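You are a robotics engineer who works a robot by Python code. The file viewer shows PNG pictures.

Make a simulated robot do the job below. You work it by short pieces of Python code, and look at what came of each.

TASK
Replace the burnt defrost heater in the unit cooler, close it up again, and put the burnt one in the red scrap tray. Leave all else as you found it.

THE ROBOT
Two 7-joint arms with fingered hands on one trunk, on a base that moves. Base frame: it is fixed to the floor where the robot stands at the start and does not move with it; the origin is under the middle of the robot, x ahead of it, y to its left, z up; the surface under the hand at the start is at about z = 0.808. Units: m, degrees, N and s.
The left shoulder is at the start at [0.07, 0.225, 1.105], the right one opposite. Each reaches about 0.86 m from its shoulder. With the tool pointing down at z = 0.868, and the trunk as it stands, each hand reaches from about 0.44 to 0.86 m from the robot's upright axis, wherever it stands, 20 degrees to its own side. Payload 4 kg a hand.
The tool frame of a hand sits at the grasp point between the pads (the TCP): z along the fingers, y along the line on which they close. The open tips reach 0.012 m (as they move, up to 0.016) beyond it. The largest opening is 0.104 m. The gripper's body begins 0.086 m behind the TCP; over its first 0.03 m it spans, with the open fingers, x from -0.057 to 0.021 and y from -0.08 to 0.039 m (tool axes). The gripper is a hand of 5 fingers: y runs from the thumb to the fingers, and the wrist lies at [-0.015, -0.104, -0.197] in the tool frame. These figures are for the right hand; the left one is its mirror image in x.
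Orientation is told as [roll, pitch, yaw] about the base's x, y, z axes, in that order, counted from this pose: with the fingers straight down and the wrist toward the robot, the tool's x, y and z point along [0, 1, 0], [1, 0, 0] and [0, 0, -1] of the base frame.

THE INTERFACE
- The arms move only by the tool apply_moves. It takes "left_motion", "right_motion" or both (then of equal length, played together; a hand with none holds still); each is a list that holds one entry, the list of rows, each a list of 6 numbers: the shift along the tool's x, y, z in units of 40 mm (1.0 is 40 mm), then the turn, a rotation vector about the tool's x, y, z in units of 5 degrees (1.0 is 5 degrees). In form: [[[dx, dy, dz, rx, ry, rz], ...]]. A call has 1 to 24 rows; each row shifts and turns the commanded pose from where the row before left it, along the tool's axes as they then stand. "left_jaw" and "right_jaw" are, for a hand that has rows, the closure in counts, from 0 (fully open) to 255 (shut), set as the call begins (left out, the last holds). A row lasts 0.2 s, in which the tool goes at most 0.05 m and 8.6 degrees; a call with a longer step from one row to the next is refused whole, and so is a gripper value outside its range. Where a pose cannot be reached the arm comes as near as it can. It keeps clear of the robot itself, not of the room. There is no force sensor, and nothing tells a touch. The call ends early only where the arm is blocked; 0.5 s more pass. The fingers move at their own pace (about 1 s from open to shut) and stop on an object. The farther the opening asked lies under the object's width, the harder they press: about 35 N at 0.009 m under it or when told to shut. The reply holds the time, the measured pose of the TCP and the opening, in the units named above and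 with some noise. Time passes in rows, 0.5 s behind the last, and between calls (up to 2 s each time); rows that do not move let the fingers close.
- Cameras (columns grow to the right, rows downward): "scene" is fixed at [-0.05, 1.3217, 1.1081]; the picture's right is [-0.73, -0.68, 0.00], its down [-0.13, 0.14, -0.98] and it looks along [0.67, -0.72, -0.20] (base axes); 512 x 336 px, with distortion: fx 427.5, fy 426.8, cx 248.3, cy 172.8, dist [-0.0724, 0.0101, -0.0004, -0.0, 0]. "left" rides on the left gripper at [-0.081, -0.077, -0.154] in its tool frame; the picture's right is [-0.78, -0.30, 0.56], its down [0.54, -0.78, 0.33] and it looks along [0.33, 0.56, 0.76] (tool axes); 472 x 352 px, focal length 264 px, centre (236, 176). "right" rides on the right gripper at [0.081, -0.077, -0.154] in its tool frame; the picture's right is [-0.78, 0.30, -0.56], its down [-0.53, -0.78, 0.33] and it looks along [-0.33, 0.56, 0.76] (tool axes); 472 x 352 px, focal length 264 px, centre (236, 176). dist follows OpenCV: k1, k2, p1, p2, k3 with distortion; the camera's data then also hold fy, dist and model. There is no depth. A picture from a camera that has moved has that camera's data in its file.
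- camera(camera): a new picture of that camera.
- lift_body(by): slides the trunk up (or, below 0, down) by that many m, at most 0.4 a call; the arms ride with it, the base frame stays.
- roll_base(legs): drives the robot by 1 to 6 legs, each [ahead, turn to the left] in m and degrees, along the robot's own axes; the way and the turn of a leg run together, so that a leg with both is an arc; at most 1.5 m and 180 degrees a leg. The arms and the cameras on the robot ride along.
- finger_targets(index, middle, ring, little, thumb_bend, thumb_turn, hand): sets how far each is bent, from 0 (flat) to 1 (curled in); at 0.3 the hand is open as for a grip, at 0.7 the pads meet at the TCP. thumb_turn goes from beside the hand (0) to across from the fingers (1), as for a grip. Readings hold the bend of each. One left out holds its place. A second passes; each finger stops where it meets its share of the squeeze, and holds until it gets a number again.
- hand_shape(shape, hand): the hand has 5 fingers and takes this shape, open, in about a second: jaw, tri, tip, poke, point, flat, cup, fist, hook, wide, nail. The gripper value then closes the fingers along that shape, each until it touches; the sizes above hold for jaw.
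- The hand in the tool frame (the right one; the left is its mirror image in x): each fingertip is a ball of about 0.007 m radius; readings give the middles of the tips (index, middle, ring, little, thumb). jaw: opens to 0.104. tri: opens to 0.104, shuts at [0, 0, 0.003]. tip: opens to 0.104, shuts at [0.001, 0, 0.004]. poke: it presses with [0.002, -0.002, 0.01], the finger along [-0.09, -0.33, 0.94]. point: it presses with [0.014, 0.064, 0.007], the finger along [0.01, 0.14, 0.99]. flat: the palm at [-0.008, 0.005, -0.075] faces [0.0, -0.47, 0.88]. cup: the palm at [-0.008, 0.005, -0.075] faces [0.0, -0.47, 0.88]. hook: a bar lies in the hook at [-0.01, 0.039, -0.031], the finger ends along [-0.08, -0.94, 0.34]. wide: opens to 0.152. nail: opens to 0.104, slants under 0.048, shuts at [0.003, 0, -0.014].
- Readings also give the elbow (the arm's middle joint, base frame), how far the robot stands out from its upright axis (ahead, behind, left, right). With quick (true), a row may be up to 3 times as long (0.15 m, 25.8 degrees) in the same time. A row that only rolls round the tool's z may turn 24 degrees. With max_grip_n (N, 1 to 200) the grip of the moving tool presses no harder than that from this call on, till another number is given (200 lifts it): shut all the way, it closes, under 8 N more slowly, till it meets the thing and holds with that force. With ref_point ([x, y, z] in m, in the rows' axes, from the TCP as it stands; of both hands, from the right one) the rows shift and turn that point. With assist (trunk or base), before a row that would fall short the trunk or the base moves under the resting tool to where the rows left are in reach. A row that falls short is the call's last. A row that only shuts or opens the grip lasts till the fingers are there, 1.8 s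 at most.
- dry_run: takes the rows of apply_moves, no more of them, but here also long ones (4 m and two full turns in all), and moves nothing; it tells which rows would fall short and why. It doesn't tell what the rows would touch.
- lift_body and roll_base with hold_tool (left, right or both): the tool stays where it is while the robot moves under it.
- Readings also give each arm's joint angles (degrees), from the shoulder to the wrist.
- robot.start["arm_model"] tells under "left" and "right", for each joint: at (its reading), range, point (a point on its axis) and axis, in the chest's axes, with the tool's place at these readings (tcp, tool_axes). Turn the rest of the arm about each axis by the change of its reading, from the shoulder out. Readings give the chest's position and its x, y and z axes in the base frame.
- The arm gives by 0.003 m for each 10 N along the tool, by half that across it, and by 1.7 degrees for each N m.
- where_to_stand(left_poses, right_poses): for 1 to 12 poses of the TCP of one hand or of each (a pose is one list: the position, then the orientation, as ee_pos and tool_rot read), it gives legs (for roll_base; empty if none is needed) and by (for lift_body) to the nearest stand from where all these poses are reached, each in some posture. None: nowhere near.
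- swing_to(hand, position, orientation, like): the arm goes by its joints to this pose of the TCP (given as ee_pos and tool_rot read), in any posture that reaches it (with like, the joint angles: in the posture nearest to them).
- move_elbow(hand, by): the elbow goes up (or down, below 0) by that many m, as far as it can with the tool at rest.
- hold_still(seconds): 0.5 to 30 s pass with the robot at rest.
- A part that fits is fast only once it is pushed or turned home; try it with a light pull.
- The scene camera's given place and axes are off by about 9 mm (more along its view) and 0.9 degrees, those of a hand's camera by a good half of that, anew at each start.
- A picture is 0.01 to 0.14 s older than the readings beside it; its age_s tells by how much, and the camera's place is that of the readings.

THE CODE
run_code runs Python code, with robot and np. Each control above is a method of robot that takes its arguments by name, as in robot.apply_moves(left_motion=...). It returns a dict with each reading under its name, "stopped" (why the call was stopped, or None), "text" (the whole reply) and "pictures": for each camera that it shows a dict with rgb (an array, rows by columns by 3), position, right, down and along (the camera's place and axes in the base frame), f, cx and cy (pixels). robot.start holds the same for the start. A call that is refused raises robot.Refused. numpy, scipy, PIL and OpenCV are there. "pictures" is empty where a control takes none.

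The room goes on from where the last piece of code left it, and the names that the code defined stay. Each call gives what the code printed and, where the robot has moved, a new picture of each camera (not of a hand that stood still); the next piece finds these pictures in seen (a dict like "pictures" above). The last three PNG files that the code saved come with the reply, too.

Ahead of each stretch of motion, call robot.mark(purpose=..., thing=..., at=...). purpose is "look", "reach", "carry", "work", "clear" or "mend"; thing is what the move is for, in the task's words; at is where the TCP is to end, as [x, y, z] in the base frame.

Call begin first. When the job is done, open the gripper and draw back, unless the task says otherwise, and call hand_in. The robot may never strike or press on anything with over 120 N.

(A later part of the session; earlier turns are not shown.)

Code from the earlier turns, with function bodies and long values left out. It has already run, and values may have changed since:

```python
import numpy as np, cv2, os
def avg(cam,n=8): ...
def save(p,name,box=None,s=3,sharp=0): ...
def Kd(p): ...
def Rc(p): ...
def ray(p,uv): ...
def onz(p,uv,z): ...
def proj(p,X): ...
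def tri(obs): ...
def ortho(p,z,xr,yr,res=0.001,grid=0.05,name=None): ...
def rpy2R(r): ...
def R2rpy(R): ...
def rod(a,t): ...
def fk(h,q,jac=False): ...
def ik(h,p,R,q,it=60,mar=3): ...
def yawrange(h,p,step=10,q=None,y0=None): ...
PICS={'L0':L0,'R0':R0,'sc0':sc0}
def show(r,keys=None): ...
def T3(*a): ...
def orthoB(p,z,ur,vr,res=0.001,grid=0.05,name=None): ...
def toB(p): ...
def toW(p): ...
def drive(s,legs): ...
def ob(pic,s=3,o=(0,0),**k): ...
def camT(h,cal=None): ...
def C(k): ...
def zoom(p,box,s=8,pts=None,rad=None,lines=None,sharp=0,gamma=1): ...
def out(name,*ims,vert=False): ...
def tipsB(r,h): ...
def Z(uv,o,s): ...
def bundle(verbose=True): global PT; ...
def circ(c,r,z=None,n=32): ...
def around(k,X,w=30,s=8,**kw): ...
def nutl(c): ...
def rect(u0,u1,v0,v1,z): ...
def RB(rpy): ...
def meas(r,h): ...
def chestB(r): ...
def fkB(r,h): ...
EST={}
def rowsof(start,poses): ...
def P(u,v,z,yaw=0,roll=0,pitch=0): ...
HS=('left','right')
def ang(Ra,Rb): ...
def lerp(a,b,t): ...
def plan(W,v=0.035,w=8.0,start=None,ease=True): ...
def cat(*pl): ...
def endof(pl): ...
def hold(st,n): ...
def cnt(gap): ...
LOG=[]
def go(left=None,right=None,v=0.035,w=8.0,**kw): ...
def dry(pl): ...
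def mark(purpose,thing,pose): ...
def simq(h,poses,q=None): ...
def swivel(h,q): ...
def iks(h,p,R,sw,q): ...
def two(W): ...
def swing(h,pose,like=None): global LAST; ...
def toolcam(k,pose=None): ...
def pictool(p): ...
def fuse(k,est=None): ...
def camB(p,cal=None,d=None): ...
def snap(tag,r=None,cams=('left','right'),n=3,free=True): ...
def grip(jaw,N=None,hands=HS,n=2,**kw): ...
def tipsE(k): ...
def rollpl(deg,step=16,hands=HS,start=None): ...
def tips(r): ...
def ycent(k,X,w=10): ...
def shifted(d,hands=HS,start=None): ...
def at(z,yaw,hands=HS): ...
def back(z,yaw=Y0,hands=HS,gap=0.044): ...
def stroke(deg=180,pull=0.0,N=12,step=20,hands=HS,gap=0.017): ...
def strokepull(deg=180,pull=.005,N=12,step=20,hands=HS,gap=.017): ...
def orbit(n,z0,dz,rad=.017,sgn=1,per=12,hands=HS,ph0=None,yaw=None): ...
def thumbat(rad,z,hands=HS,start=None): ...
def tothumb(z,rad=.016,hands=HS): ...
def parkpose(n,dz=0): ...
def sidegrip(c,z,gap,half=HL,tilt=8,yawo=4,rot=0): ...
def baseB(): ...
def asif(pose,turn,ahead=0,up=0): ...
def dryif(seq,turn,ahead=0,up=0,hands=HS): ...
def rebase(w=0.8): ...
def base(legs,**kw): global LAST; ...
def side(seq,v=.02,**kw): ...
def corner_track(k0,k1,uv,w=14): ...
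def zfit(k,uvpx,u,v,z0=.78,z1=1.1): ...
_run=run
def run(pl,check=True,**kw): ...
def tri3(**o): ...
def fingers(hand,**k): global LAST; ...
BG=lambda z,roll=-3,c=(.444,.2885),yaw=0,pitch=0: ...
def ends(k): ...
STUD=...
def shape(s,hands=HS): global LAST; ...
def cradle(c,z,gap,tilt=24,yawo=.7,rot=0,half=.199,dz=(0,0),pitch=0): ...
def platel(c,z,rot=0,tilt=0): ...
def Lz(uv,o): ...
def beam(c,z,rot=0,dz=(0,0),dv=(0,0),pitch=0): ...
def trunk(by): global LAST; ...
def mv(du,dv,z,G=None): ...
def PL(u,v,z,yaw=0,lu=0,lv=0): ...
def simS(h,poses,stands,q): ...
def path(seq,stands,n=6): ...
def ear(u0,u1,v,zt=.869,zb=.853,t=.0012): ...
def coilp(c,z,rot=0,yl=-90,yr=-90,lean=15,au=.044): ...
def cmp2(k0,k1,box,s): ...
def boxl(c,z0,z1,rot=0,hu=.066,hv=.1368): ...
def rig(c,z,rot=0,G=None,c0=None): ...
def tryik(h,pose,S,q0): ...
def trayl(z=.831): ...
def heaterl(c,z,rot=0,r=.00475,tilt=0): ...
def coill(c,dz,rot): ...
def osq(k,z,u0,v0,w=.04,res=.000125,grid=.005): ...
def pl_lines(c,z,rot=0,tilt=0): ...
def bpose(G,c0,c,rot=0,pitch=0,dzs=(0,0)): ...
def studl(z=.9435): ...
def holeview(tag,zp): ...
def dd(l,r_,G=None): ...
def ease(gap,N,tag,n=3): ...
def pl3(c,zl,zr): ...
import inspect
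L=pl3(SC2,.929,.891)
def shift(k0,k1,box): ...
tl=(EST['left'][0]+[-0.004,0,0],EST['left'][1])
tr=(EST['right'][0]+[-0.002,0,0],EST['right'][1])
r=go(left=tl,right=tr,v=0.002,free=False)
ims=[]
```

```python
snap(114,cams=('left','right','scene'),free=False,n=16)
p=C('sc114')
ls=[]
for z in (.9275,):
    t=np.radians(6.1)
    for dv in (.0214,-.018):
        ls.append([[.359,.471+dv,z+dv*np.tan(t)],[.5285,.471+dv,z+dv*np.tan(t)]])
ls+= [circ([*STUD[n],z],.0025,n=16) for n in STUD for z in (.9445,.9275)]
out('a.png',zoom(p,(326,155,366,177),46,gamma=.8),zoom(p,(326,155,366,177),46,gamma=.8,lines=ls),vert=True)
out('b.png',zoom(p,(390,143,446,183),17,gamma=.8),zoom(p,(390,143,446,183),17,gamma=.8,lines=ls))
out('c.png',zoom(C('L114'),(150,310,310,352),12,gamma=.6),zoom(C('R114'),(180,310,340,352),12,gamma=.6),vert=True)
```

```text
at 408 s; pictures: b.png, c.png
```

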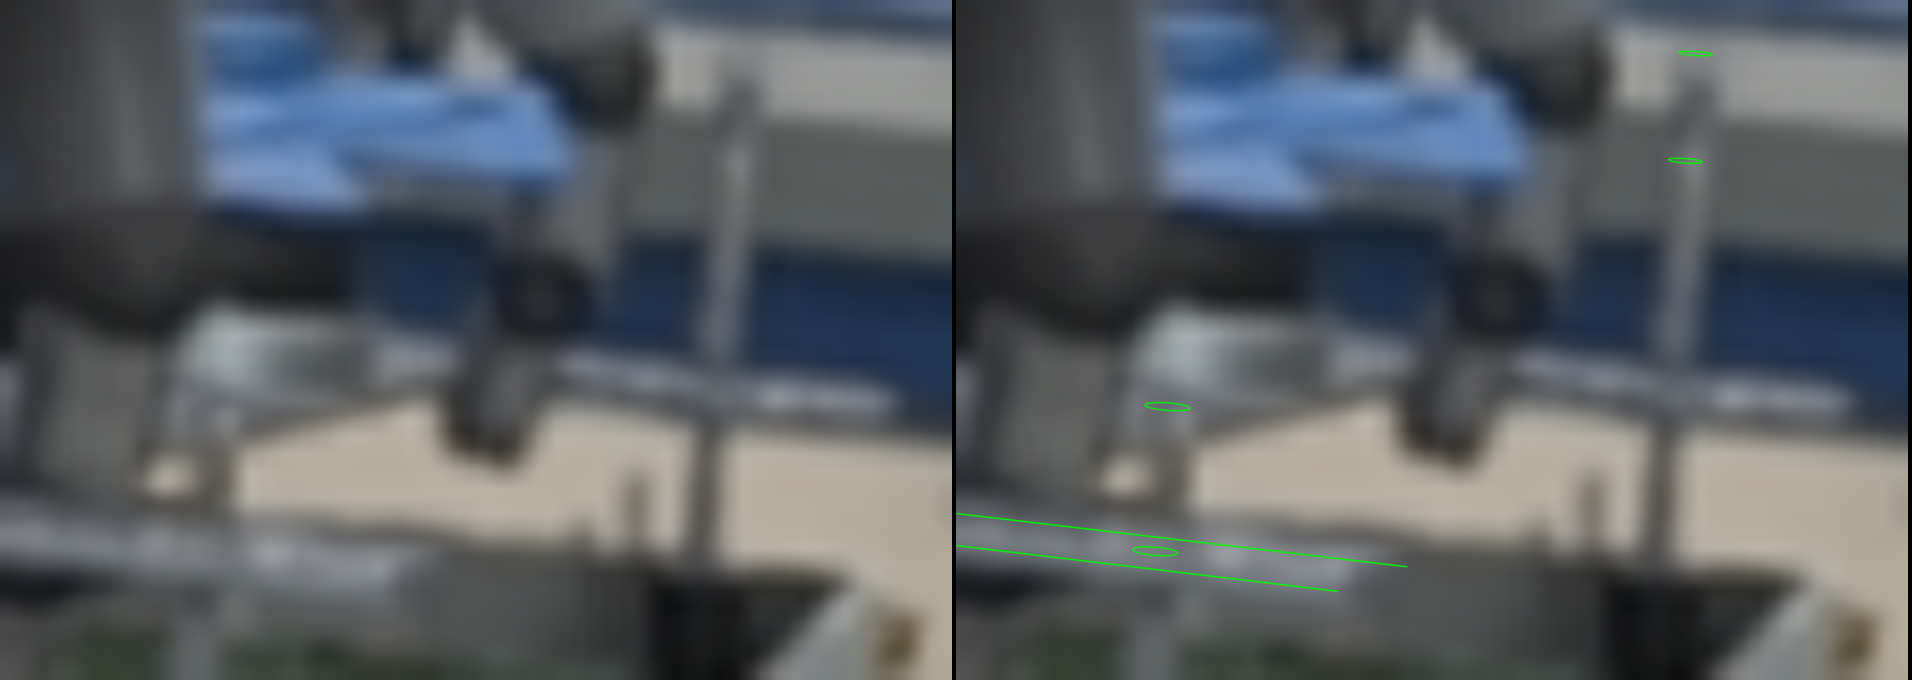

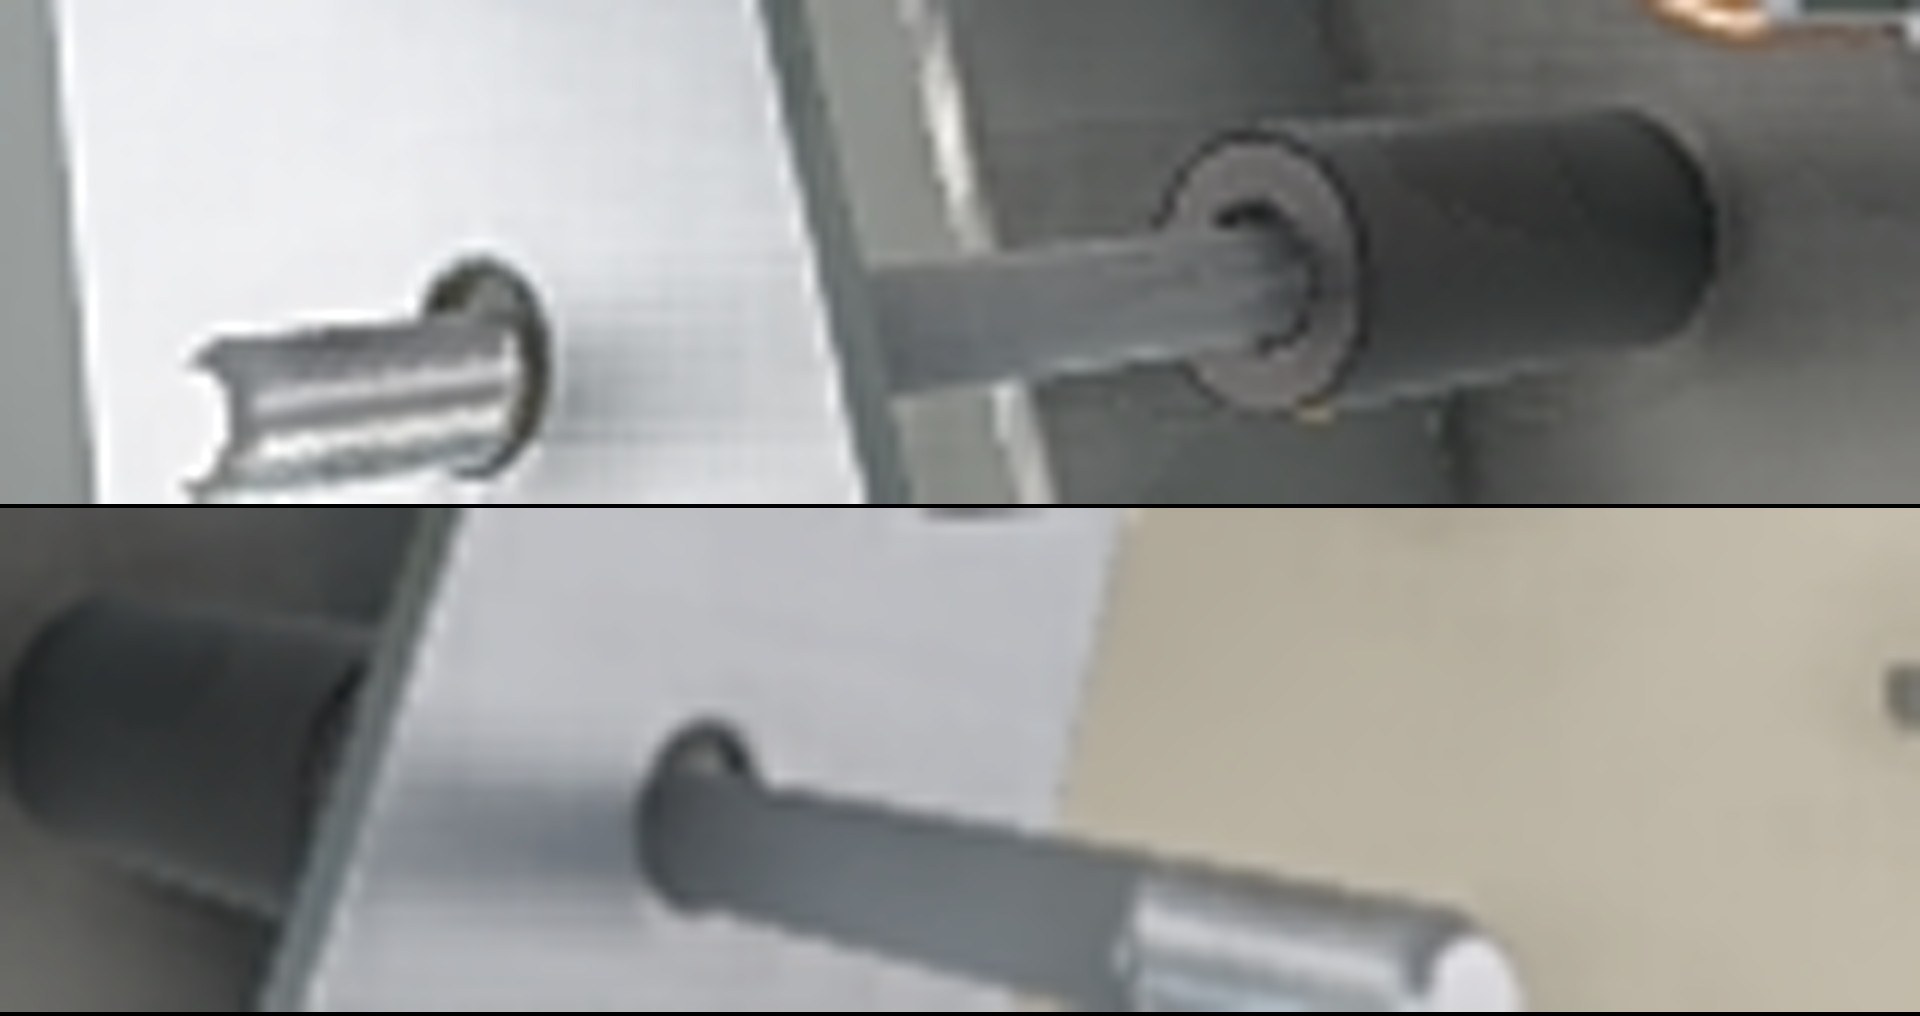

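```python
out('a.png',zoom(p,(326,155,366,177),23,gamma=.8),zoom(p,(326,155,366,177),23,gamma=.8,lines=ls))
g=p['rgb'].astype(float)
for x in (336,338,340,343,344,348,350,352):
    print(x,np.round(g[158:174,x].mean(1)).astype(int))
for u in (.52,.5041,.49,.48):
    print(u,[np.round(proj(p,[u,.471+dv,.9275+dv*np.tan(t)])[0],2) for dv in (-.018,.0214)])
print(proj(p,[[*STUD['FL'],.9445],[*STUD['FL'],.9275]]))
```

```text
336 [ 60  72  85 112 105  89 108 134 142 133 102  96 102 118 137 140]
338 [ 72  69  71  83  79  72  71  96 129 123  98 101 121 139 142 142]
340 [ 73  68  64  60  55  52  50  75 123 124 105 114 138 145 145 145]
343 [ 72  72  90 114 107 104 117  96  90 112 115  86  68  68  78  81]
344 [ 71  72  95 121 106 103 111  89  87 110 111  84  71  76  90  93]
348 [ 61  65  65  71  82  89  91  96 118 121 117 105 124 143 147 146]
350 [ 40  87 102 101  99  97 102 124 130 122 128 115 110 138 143 144]
352 [ 33  65 105 107 102 107 130 139 131 125 122 106  99 127 136 142]
0.52 [array([338.64, 166.72]), array([331.9 , 167.69])]
0.5041 [array([345.72, 167.55]), array([339.19, 168.56])]
0.49 [array([352.09, 168.3 ]), array([345.76, 169.34])]
0.48 [array([356.67, 168.84]), array([350.48, 169.91])]
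[[343.2757 160.0081]
 [342.8287 167.9862]]
at 408 s; pictures: a.png
```

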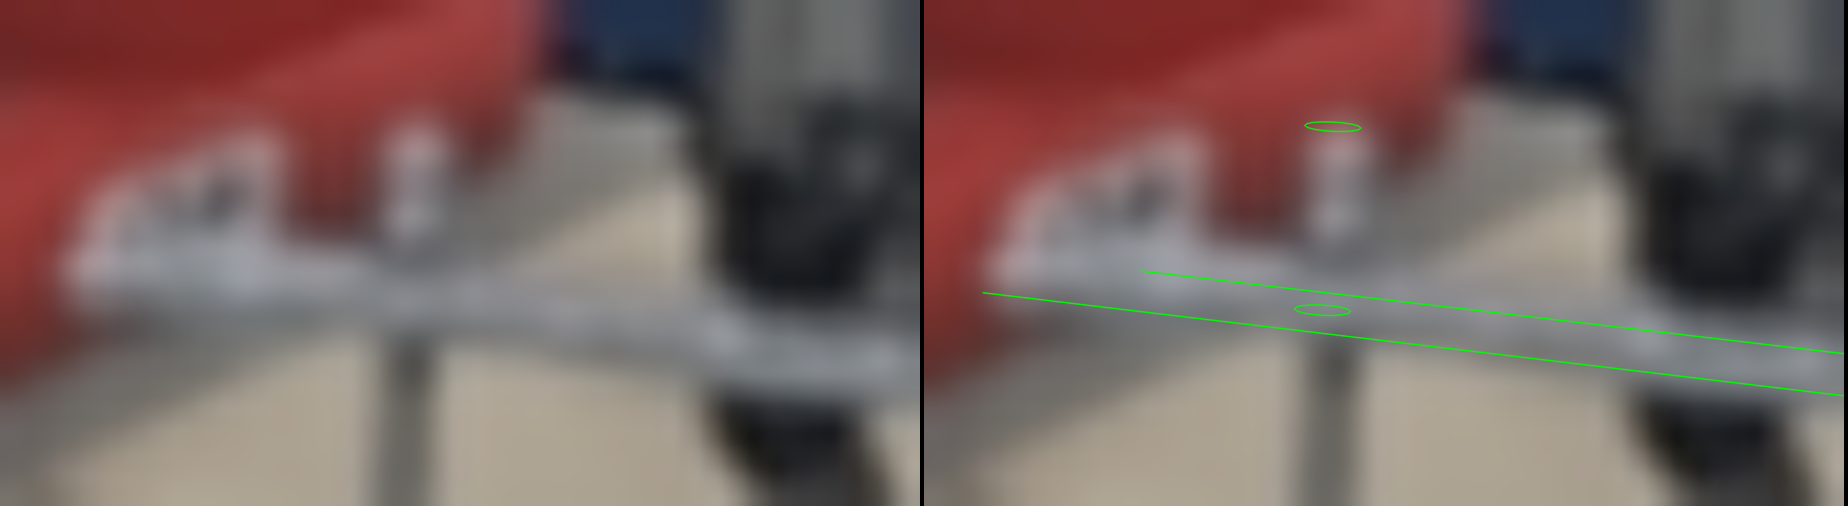

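```python
from scipy.ndimage import map_coordinates
import matplotlib; matplotlib.use('Agg'); import matplotlib.pyplot as plt
```

```text
Traceback (most recent call last):
  File "code152", line 2, in <module>
    import matplotlib; matplotlib.use('Agg'); import matplotlib.pyplot as plt
    ^^^^^^^^^^^^^^^^^
ModuleNotFoundError: No module named 'matplotlib'
at 408 s; pictures: none, as the robot has not moved
```

```python
from scipy.ndimage import map_coordinates
def unwrap(k,n,du=0,dv=0,z0=.915,z1=.950,w=.007,res=.00005):
    p=C(k); c=np.array(STUD[n])+[du,dv]; d=p['position'][:2]-c; d/=np.linalg.norm(d); s=np.array([-d[1],d[0]])
    Z,S=np.meshgrid(np.arange(z1,z0,-res),np.arange(-w,w,res),indexing='ij')
    X=np.stack([c[0]+d[0]*.0025+s[0]*S,c[1]+d[1]*.0025+s[1]*S,Z],-1).reshape(-1,3); uv=proj(p,X)
    im=np.stack([map_coordinates(p['rgb'][...,j].astype(float),[uv[:,1],uv[:,0]],order=3,mode='nearest') for j in range(3)],-1).reshape(*Z.shape,3)
    im=np.ascontiguousarray((255*(np.clip(im,0,255)/255)**.8).astype(np.uint8))
    for z in np.arange(z0,z1,.001):
        y=int(round((z1-z)/res)); L_=25 if round(z*1000)%5==0 else 10; cv2.line(im,(0,y),(L_,y),(255,0,0),1)
        if round(z*1000)%5==0: cv2.putText(im,'%d'%round(z*1000),(27,y+5),0,.45,(255,0,0),1)
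    cv2.putText(im,k,(180,15),0,.5,(0,255,0),1); return im
out('a.png',*[unwrap(k,n) for k,n in (('L114','NL'),('L110','NL'),('L107','NL'),('L105','NL'),('R114','NR'),('R105','NR'))])
```

```text
at 408 s; pictures: a.png
```

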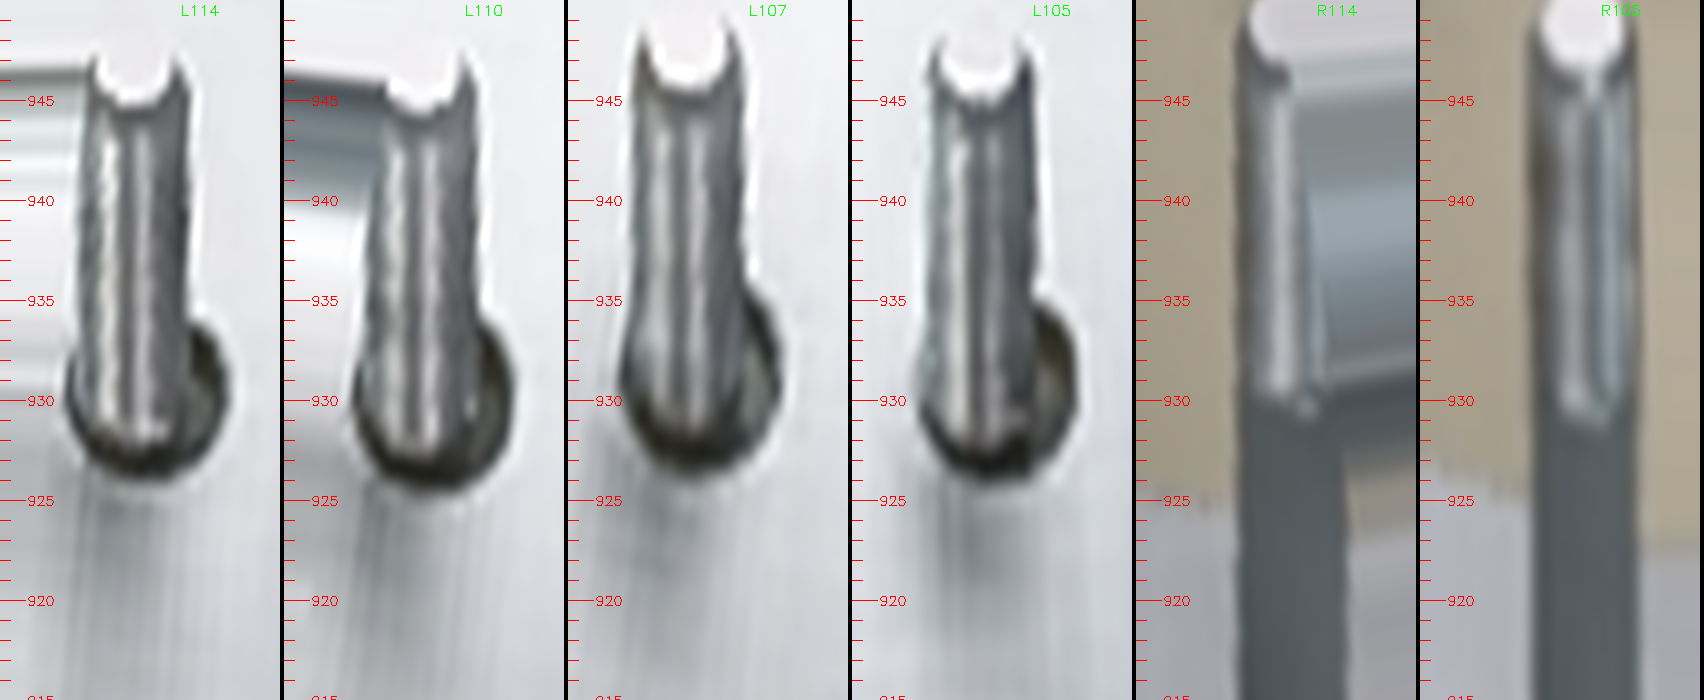

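```python
r=robot.hold_still(seconds=15); LAST=r; show(r)
for h in HS: print(h,np.round((meas(r,h)[0]-EST[h][0])*1000,1))
snap(115,cams=('left','right','scene'),free=False,n=8)
k='sc115'; print(k,'FLbar',shift('sc114',k,(334,164,353,174)),'NLbar',shift('sc114',k,(398,173,420,181)),'NRbar',shift('sc114',k,(426,163,445,170)),'pan',shift('sc114',k,(324,196,345,212)),'panR',shift('sc114',k,(430,172,446,190)))
print('L studtop',shift('L114','L115',(162,335,176,352)),'hole',shift('L114','L115',(185,327,200,352)),'spacer',shift('L114','L115',(244,316,296,348)))
out('a.png',*[unwrap(k,n) for k,n in (('L114','NL'),('L115','NL'))],*[unwrap(k,n,z0=.88,z1=.915) for k,n in (('R114','NR'),('R115','NR'))])
```

```text
stopped: None t 423.1
left [0.3542 0.5156 0.9043] [0.1, -2.5, 11.0] gap 0.0364 bend [0.56, 0.96, 0.96, 0.97, 0.54, 1.0] q [68.7, 44.3, -100.3, 119.1, 22.9, -73.0, 90.8]
right [0.4085 0.2239 0.8902] [4.2, 0.5, 11.2] gap 0.0423 bend [0.52, 1.0, 1.0, 1.0, 0.55, 1.0] q [91.1, 42.6, -129.2, 117.9, -154.4, 55.2, -71.7]
base [-0.0978, 0.2898, 10.9] chest [-0.0985, 0.2895, 1.2727]
left [ 5.1 -1.9 15.2]
right [ 0.2 -0.6 -4.9]
sc115 FLbar (0.998, array([-0.02,  0.02])) NLbar (0.993, array([-0.01, -0.06])) NRbar (0.998, array([0.01, 0.05])) pan (0.997, array([-0.02, -0.02])) panR (0.998, array([ 0.05, -0.  ]))
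L studtop (0.993, array([ 0.12, -0.03])) hole (0.992, array([ 0.04, -0.04])) spacer (0.989, array([ 0.06, -0.09]))
at 423 s; pictures: scene, a.png
```

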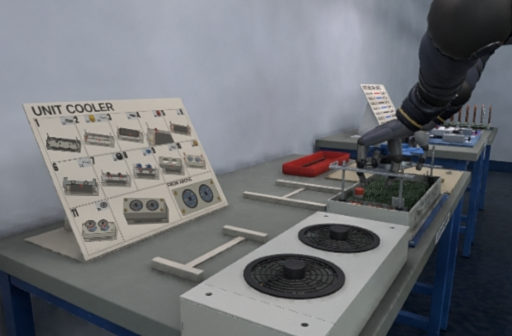

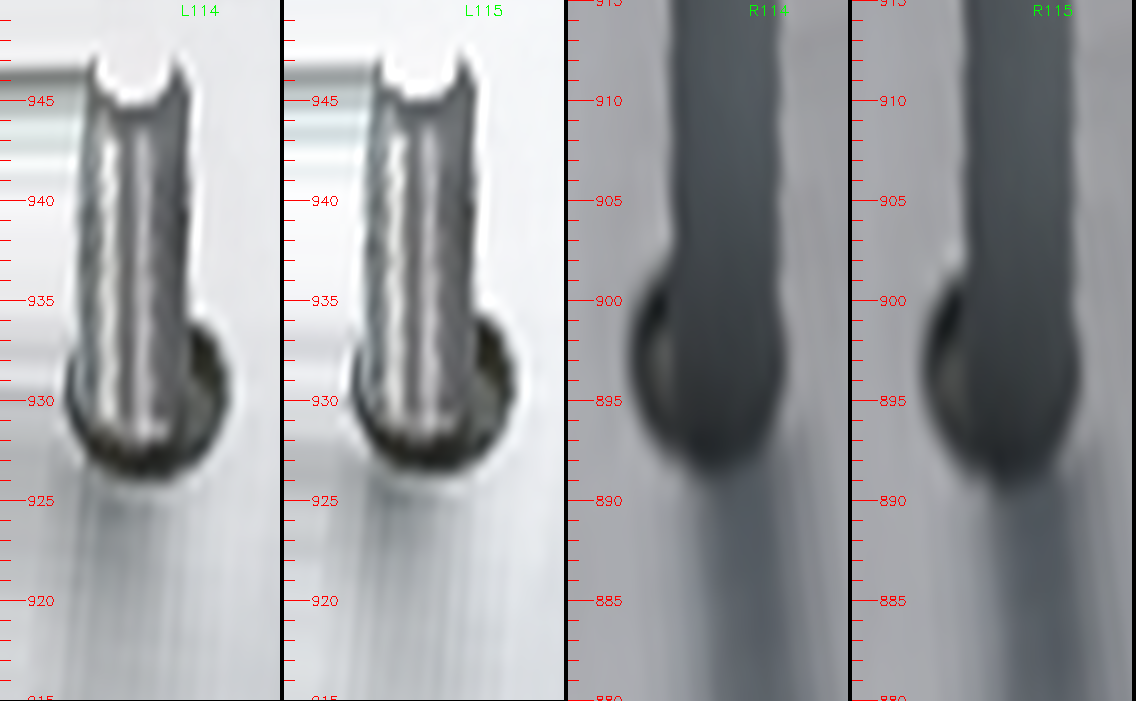

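```python
for dz in (0.007,0.0045):
    tl=(EST['left'][0]+[0,0.0007,-dz],EST['left'][1]); mark('mend','fan bridge',tl)
    e0=tl
    r=go(left=tl,v=0.002,free=False); tips(r); show(r)
    ez=meas(r,'left')[0][2]-e0[0][2]
    if r['stopped'] or ez<0.012: break
snap(116,cams=('left','right','scene'),free=False,n=6)
out('a.png',zoom(C('sc116'),(300,125,460,215),10,gamma=.7,lines=L,pts=[[*STUD[n],.9437] for n in STUD]))
out('b.png',*[cv2.resize(PICS[k+'116']['rgb'],None,fx=2,fy=2,interpolation=cv2.INTER_CUBIC) for k in 'LR'])
out('c.png',*[unwrap(k,n) for k,n in (('L115','NL'),('L116','NL'))],*[unwrap(k,n,z0=.88,z1=.915) for k,n in (('R115','NR'),('R116','NR'))])
```

```text
l [0.4458 0.4393 0.9038] [ 0.2 -3.5  0.1] err mm [ 5.6 -2.6 21.7] [ 0.3 -3.6  0. ] gap 0.0363 bend [0.56, 0.96, 0.96, 0.97, 0.54]
   l tips mm [[0.0, 23.4, 3.6], [7.4, -5.7, -52.6], [0.2, -29.4, 3.4]]
   r tips mm [[0.5, 30.3, 3.8], [-8.1, -2.8, -58.7], [0.7, -31.3, 2.9]]
stopped: None t 424.4
left [0.3547 0.5157 0.9038] [0.2, -3.5, 11.0] gap 0.0363 bend [0.56, 0.96, 0.96, 0.97, 0.54, 1.0] q [68.1, 44.3, -100.3, 119.2, 21.4, -73.0, 91.2]
right [0.408  0.2254 0.8908] [4.1, 0.4, 10.9] gap 0.0429 bend [0.52, 1.0, 1.0, 1.0, 0.55, 1.0] q [91.0, 42.5, -129.2, 117.8, -154.2, 55.3, -71.6]
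base [-0.0978, 0.2898, 10.9] chest [-0.0989, 0.2883, 1.2725]
l [0.4462 0.4386 0.9033] [ 0.3 -4.1  0.1] err mm [ 6.  -3.9 25.7] [ 0.4 -4.2  0.1] gap 0.0362 bend [0.56, 0.96, 0.96, 0.97, 0.54]
   l tips mm [[0.0, 23.4, 3.6], [7.4, -5.7, -52.6], [0.2, -29.4, 3.4]]
   r tips mm [[-0.1, 30.8, 4.2], [-8.1, -2.8, -58.7], [1.0, -30.3, 2.5]]
stopped: None t 425.2
left [0.3552 0.5151 0.9033] [0.3, -4.1, 11.0] gap 0.0362 bend [0.56, 0.96, 0.96, 0.97, 0.54, 1.0] q [67.8, 44.2, -100.2, 119.0, 20.5, -73.0, 91.4]
right [0.4072 0.2246 0.8908] [4.1, 0.3, 11.0] gap 0.0427 bend [0.51, 1.0, 1.0, 1.0, 0.55, 1.0] q [91.0, 42.5, -129.2, 117.8, -154.4, 55.3, -71.6]
base [-0.0978, 0.2898, 10.9] chest [-0.1005, 0.289, 1.2725]
at 425 s; pictures: scene, a.png, b.png, c.png
```

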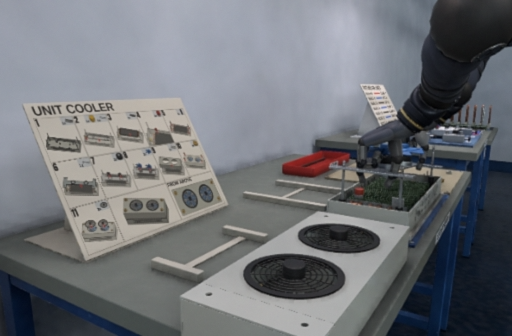

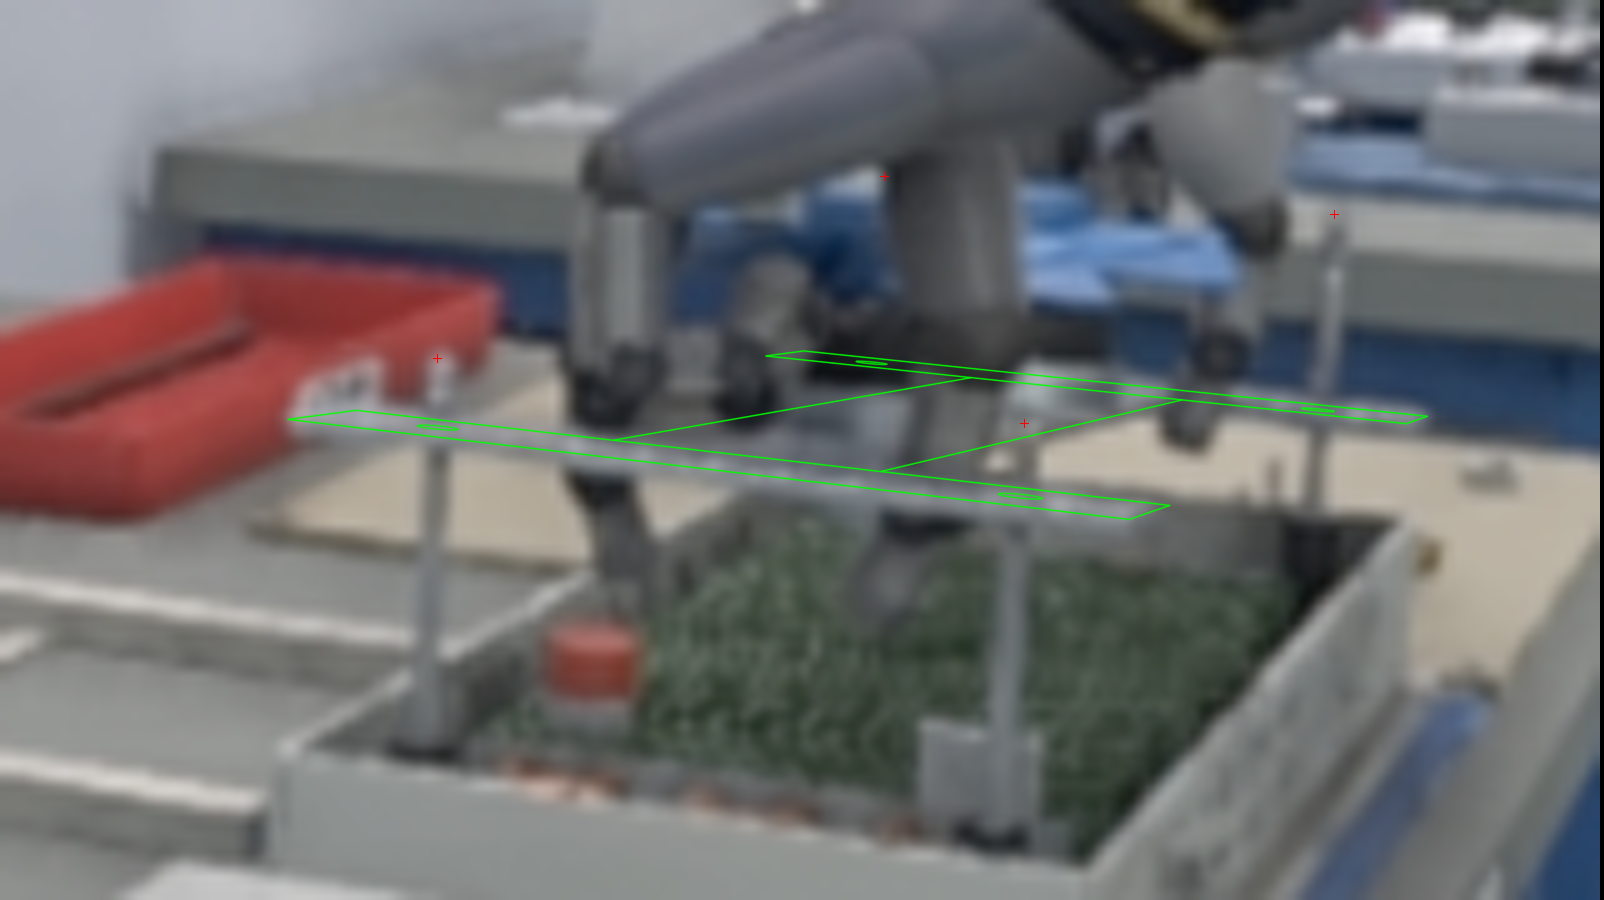

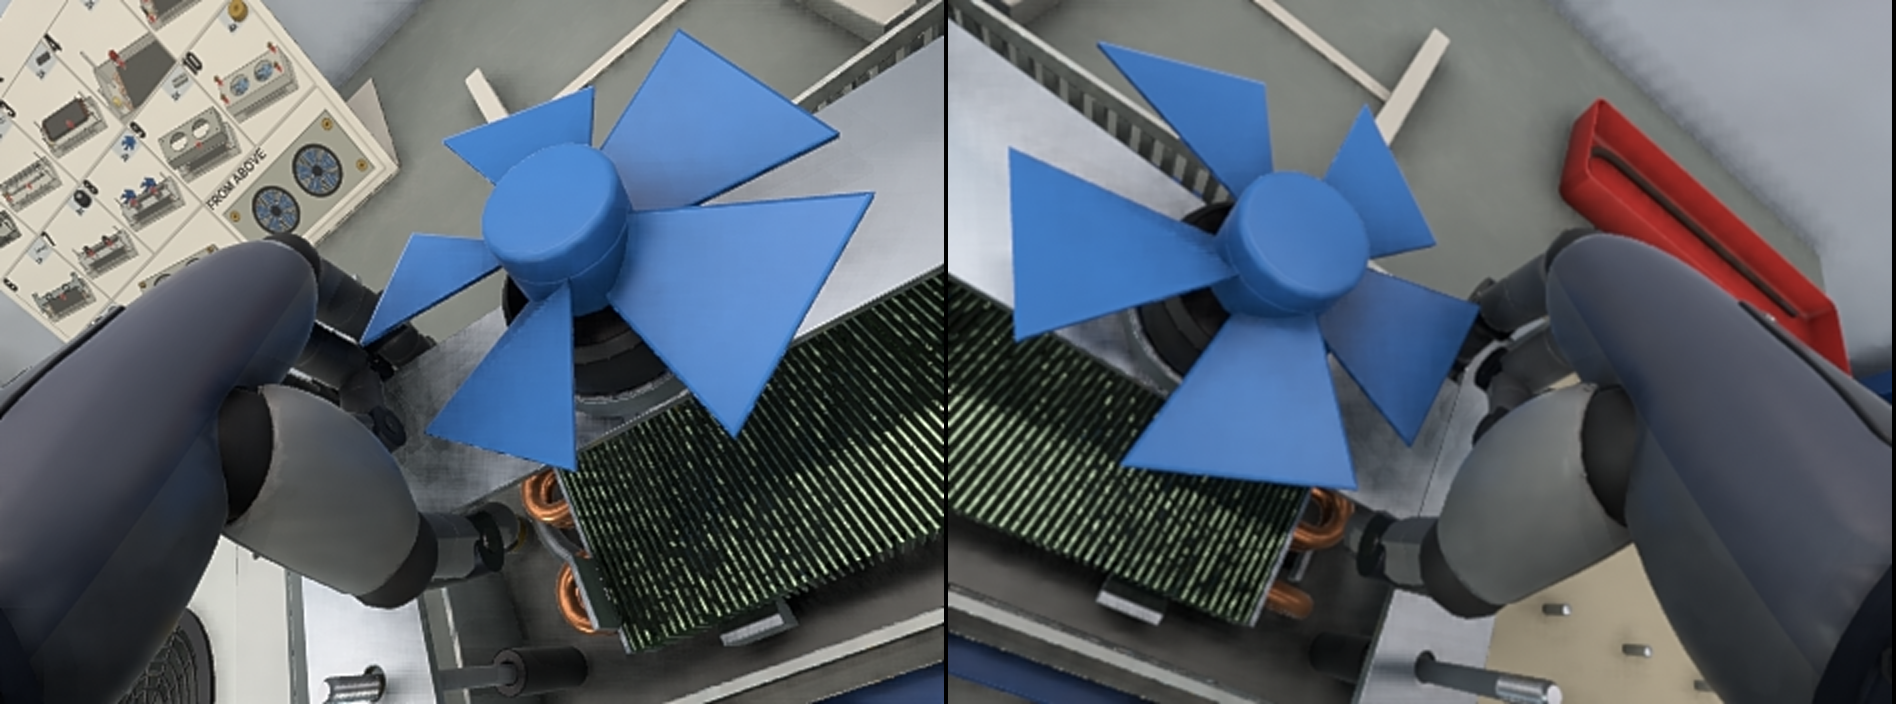

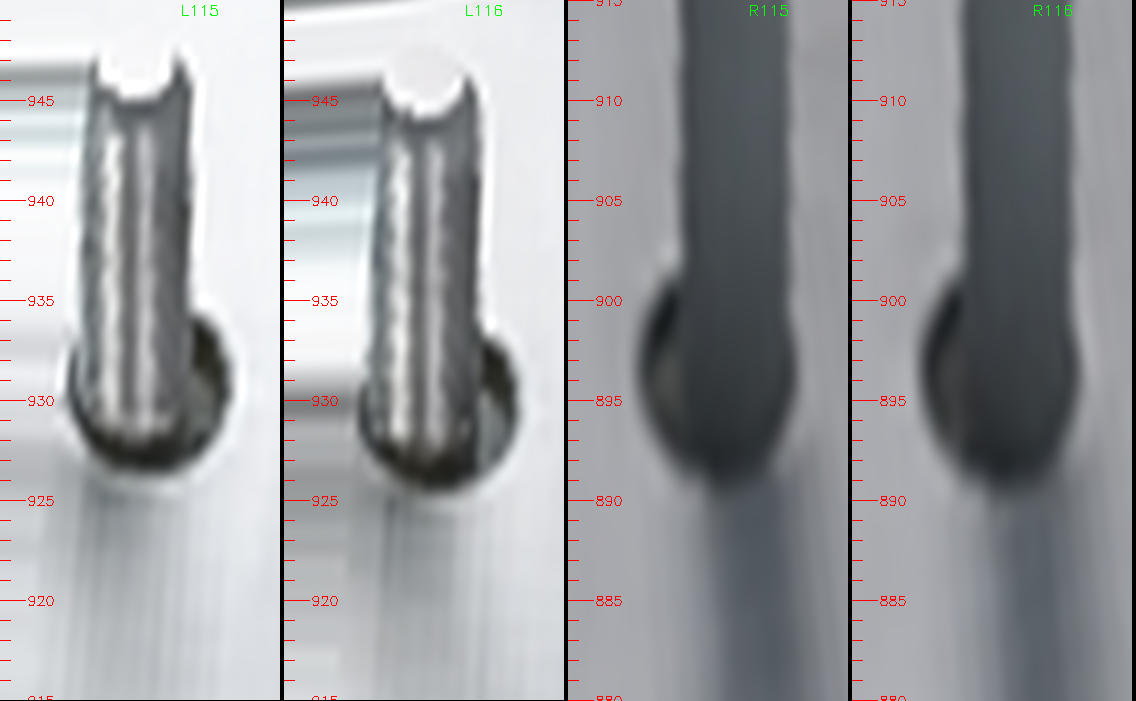

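```python
for k in ['sc%d'%t for t in (54,100,105,107,108,109,110,112,114,116)]:
    o=[]
    for nm,b in (('NRbar',(426,163,445,170)),('panL',(324,196,345,212)),('panR',(434,174,446,192)),('NRstud',(429,144,437,162))):
        try: o.append((nm,shift('sc106',k,b)))
        except Exception as e: o.append((nm,None))
    print(k,*o)
print(type(LOG),len(LOG),type(LOG[-1]))
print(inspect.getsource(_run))
out('a.png',*[zoom(C(k),(395,160,460,250),7,gamma=.7) for k in ('sc54','sc106','sc110','sc116')])
```

```text
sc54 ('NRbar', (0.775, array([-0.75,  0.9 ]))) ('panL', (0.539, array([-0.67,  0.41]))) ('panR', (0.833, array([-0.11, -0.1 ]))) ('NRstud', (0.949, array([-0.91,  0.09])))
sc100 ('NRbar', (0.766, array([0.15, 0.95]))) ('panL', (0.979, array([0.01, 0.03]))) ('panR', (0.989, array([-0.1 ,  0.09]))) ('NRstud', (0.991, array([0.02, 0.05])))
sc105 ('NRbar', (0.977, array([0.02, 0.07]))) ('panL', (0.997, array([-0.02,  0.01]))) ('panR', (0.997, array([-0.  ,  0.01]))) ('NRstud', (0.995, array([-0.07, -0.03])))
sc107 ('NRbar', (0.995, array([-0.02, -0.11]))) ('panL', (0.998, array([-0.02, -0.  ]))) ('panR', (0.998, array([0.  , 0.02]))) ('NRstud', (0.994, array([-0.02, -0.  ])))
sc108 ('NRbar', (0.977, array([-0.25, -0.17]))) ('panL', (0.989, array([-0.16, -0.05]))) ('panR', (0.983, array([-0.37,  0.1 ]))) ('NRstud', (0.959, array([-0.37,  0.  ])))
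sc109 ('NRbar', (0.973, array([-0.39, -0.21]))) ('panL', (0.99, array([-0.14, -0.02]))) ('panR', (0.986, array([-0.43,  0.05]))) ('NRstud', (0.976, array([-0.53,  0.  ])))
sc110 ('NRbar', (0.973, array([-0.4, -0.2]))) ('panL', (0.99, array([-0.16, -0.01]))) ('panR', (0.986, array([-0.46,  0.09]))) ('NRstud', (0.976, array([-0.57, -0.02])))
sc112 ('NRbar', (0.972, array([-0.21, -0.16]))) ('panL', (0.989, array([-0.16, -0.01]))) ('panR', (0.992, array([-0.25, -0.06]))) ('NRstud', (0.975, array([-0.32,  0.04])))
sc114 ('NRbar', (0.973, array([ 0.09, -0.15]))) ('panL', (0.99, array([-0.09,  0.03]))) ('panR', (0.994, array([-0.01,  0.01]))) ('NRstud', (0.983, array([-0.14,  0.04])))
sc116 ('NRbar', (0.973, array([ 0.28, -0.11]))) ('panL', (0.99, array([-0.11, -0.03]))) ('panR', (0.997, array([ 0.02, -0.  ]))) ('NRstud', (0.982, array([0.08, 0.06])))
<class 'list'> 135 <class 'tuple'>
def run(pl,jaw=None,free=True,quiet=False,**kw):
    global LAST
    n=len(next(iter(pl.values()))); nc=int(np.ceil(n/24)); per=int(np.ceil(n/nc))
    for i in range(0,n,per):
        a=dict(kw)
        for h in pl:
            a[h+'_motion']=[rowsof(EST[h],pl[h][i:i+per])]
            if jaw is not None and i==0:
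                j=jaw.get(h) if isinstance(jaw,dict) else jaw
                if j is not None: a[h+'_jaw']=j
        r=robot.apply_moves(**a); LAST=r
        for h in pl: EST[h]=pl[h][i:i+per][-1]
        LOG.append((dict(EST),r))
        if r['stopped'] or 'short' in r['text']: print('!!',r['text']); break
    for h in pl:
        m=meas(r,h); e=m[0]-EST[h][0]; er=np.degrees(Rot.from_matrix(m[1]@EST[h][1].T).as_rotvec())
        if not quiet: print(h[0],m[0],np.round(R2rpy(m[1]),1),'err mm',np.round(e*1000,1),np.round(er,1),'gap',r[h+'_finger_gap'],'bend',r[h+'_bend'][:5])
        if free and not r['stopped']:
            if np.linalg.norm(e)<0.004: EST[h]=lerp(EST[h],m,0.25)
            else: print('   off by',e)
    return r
at 425 s; pictures: a.png
```

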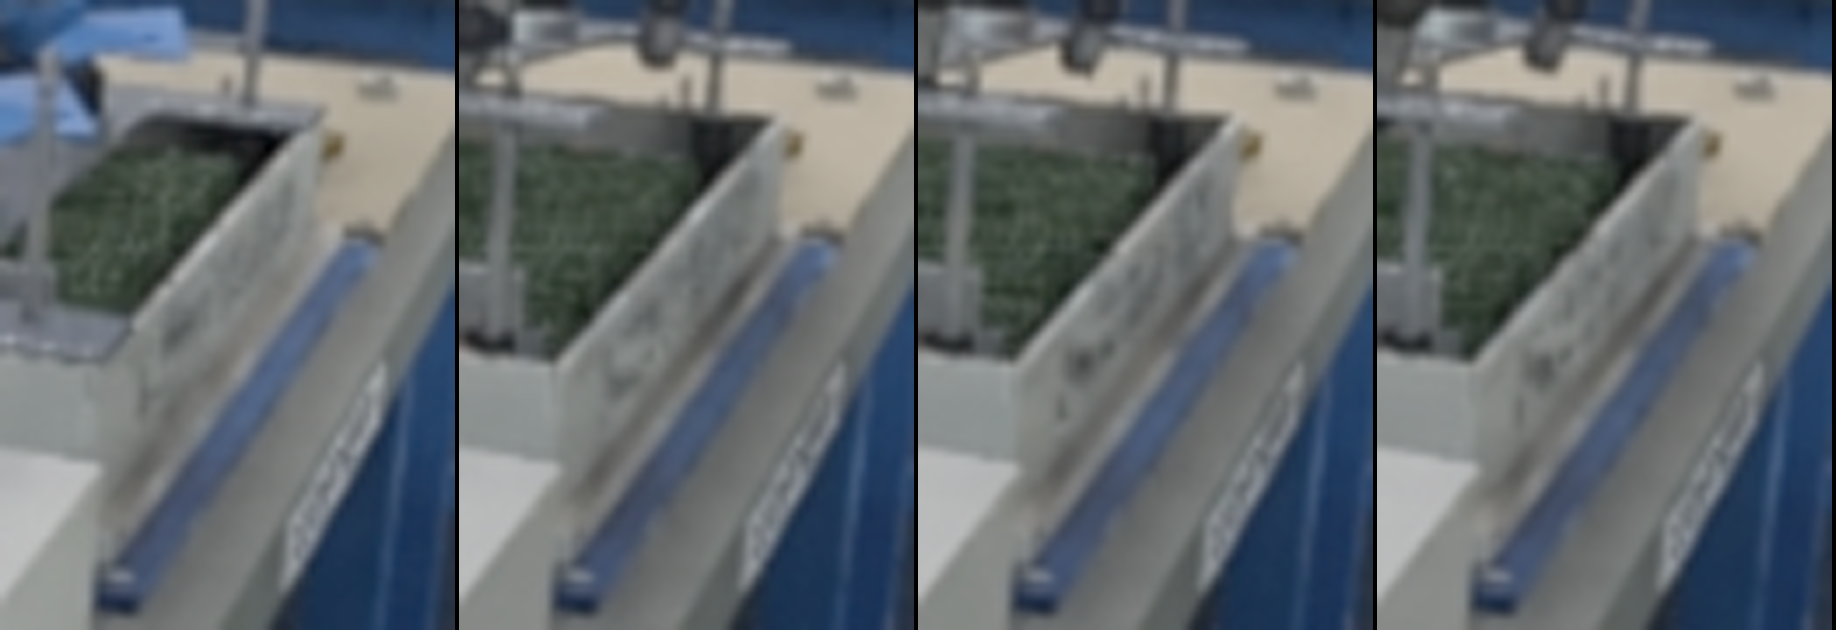

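```python
tl=(EST['left'][0]+[0.005,-0.0115,0.001],EST['left'][1]); tr=(EST['right'][0]+[0.0005,-0.001,0.004],EST['right'][1])
mark('mend','fan bridge',tr)
r=go(left=tl,right=tr,v=0.003,free=False,max_grip_n=40); tips(r); show(r)
def chk(tag,ref='sc116'):
    snap(tag,cams=('left','right','scene'),free=False,n=5); k='sc%s'%tag; o=[]
    for nm,b in (('FLbar',(334,164,353,174)),('NRbar',(426,163,445,170)),('panL',(324,196,345,212)),('panR',(434,174,446,192)),('NRstud',(429,144,437,162))):
        try: o.append((nm,shift(ref,k,b)))
        except Exception as e: o.append((nm,None))
    print(*o)
    out('a.png',zoom(C(k),(300,125,460,215),10,gamma=.7,lines=L,pts=[[*STUD[n],.9437] for n in STUD]))
    out('b.png',*[cv2.resize(PICS[k+str(tag)]['rgb'],None,fx=2,fy=2,interpolation=cv2.INTER_CUBIC) for k in 'LR'])
chk(117)
```

```text
l [0.4498 0.4302 0.9036] [ 0.  -3.7  0.3] err mm [ 4.6 -0.9 25. ] [ 0.1 -3.8  0.2] gap 0.0406 bend [0.55, 0.95, 0.95, 0.96, 0.53]
r [0.4415 0.1424 0.8921] [ 3.8  0.6 -0.1] err mm [-2.3  0.1 -7. ] [-0.1  0.7  0.1] gap 0.0431 bend [0.51, 1.0, 1.0, 1.0, 0.55]
   l tips mm [[-0.5, 26.0, 4.1], [9.3, -4.1, -50.6], [2.4, -30.5, 3.1]]
   r tips mm [[2.0, 31.8, 3.8], [-8.1, -2.8, -58.7], [1.0, -30.3, 2.5]]
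stopped: None t 426.9
left [0.3603 0.5075 0.9036] [0.0, -3.7, 11.2] gap 0.0406 bend [0.55, 0.95, 0.95, 0.96, 0.53, 1.0] q [68.9, 42.5, -100.5, 118.3, 21.9, -73.7, 91.8]
right [0.4066 0.2233 0.8921] [3.8, 0.6, 10.8] gap 0.0431 bend [0.51, 1.0, 1.0, 1.0, 0.55, 1.0] q [89.0, 44.4, -125.6, 118.3, -153.2, 56.7, -75.0]
base [-0.0978, 0.2898, 10.9] chest [-0.1011, 0.2901, 1.2692]
('FLbar', (0.991, array([-0.02, -0.01]))) ('NRbar', (0.998, array([ 0.05, -0.03]))) ('panL', (0.995, array([-0.01, -0.01]))) ('panR', (0.998, array([ 0.01, -0.01]))) ('NRstud', (0.994, array([ 0.12, -0.02])))
at 427 s; pictures: scene, left, a.png, b.png
```

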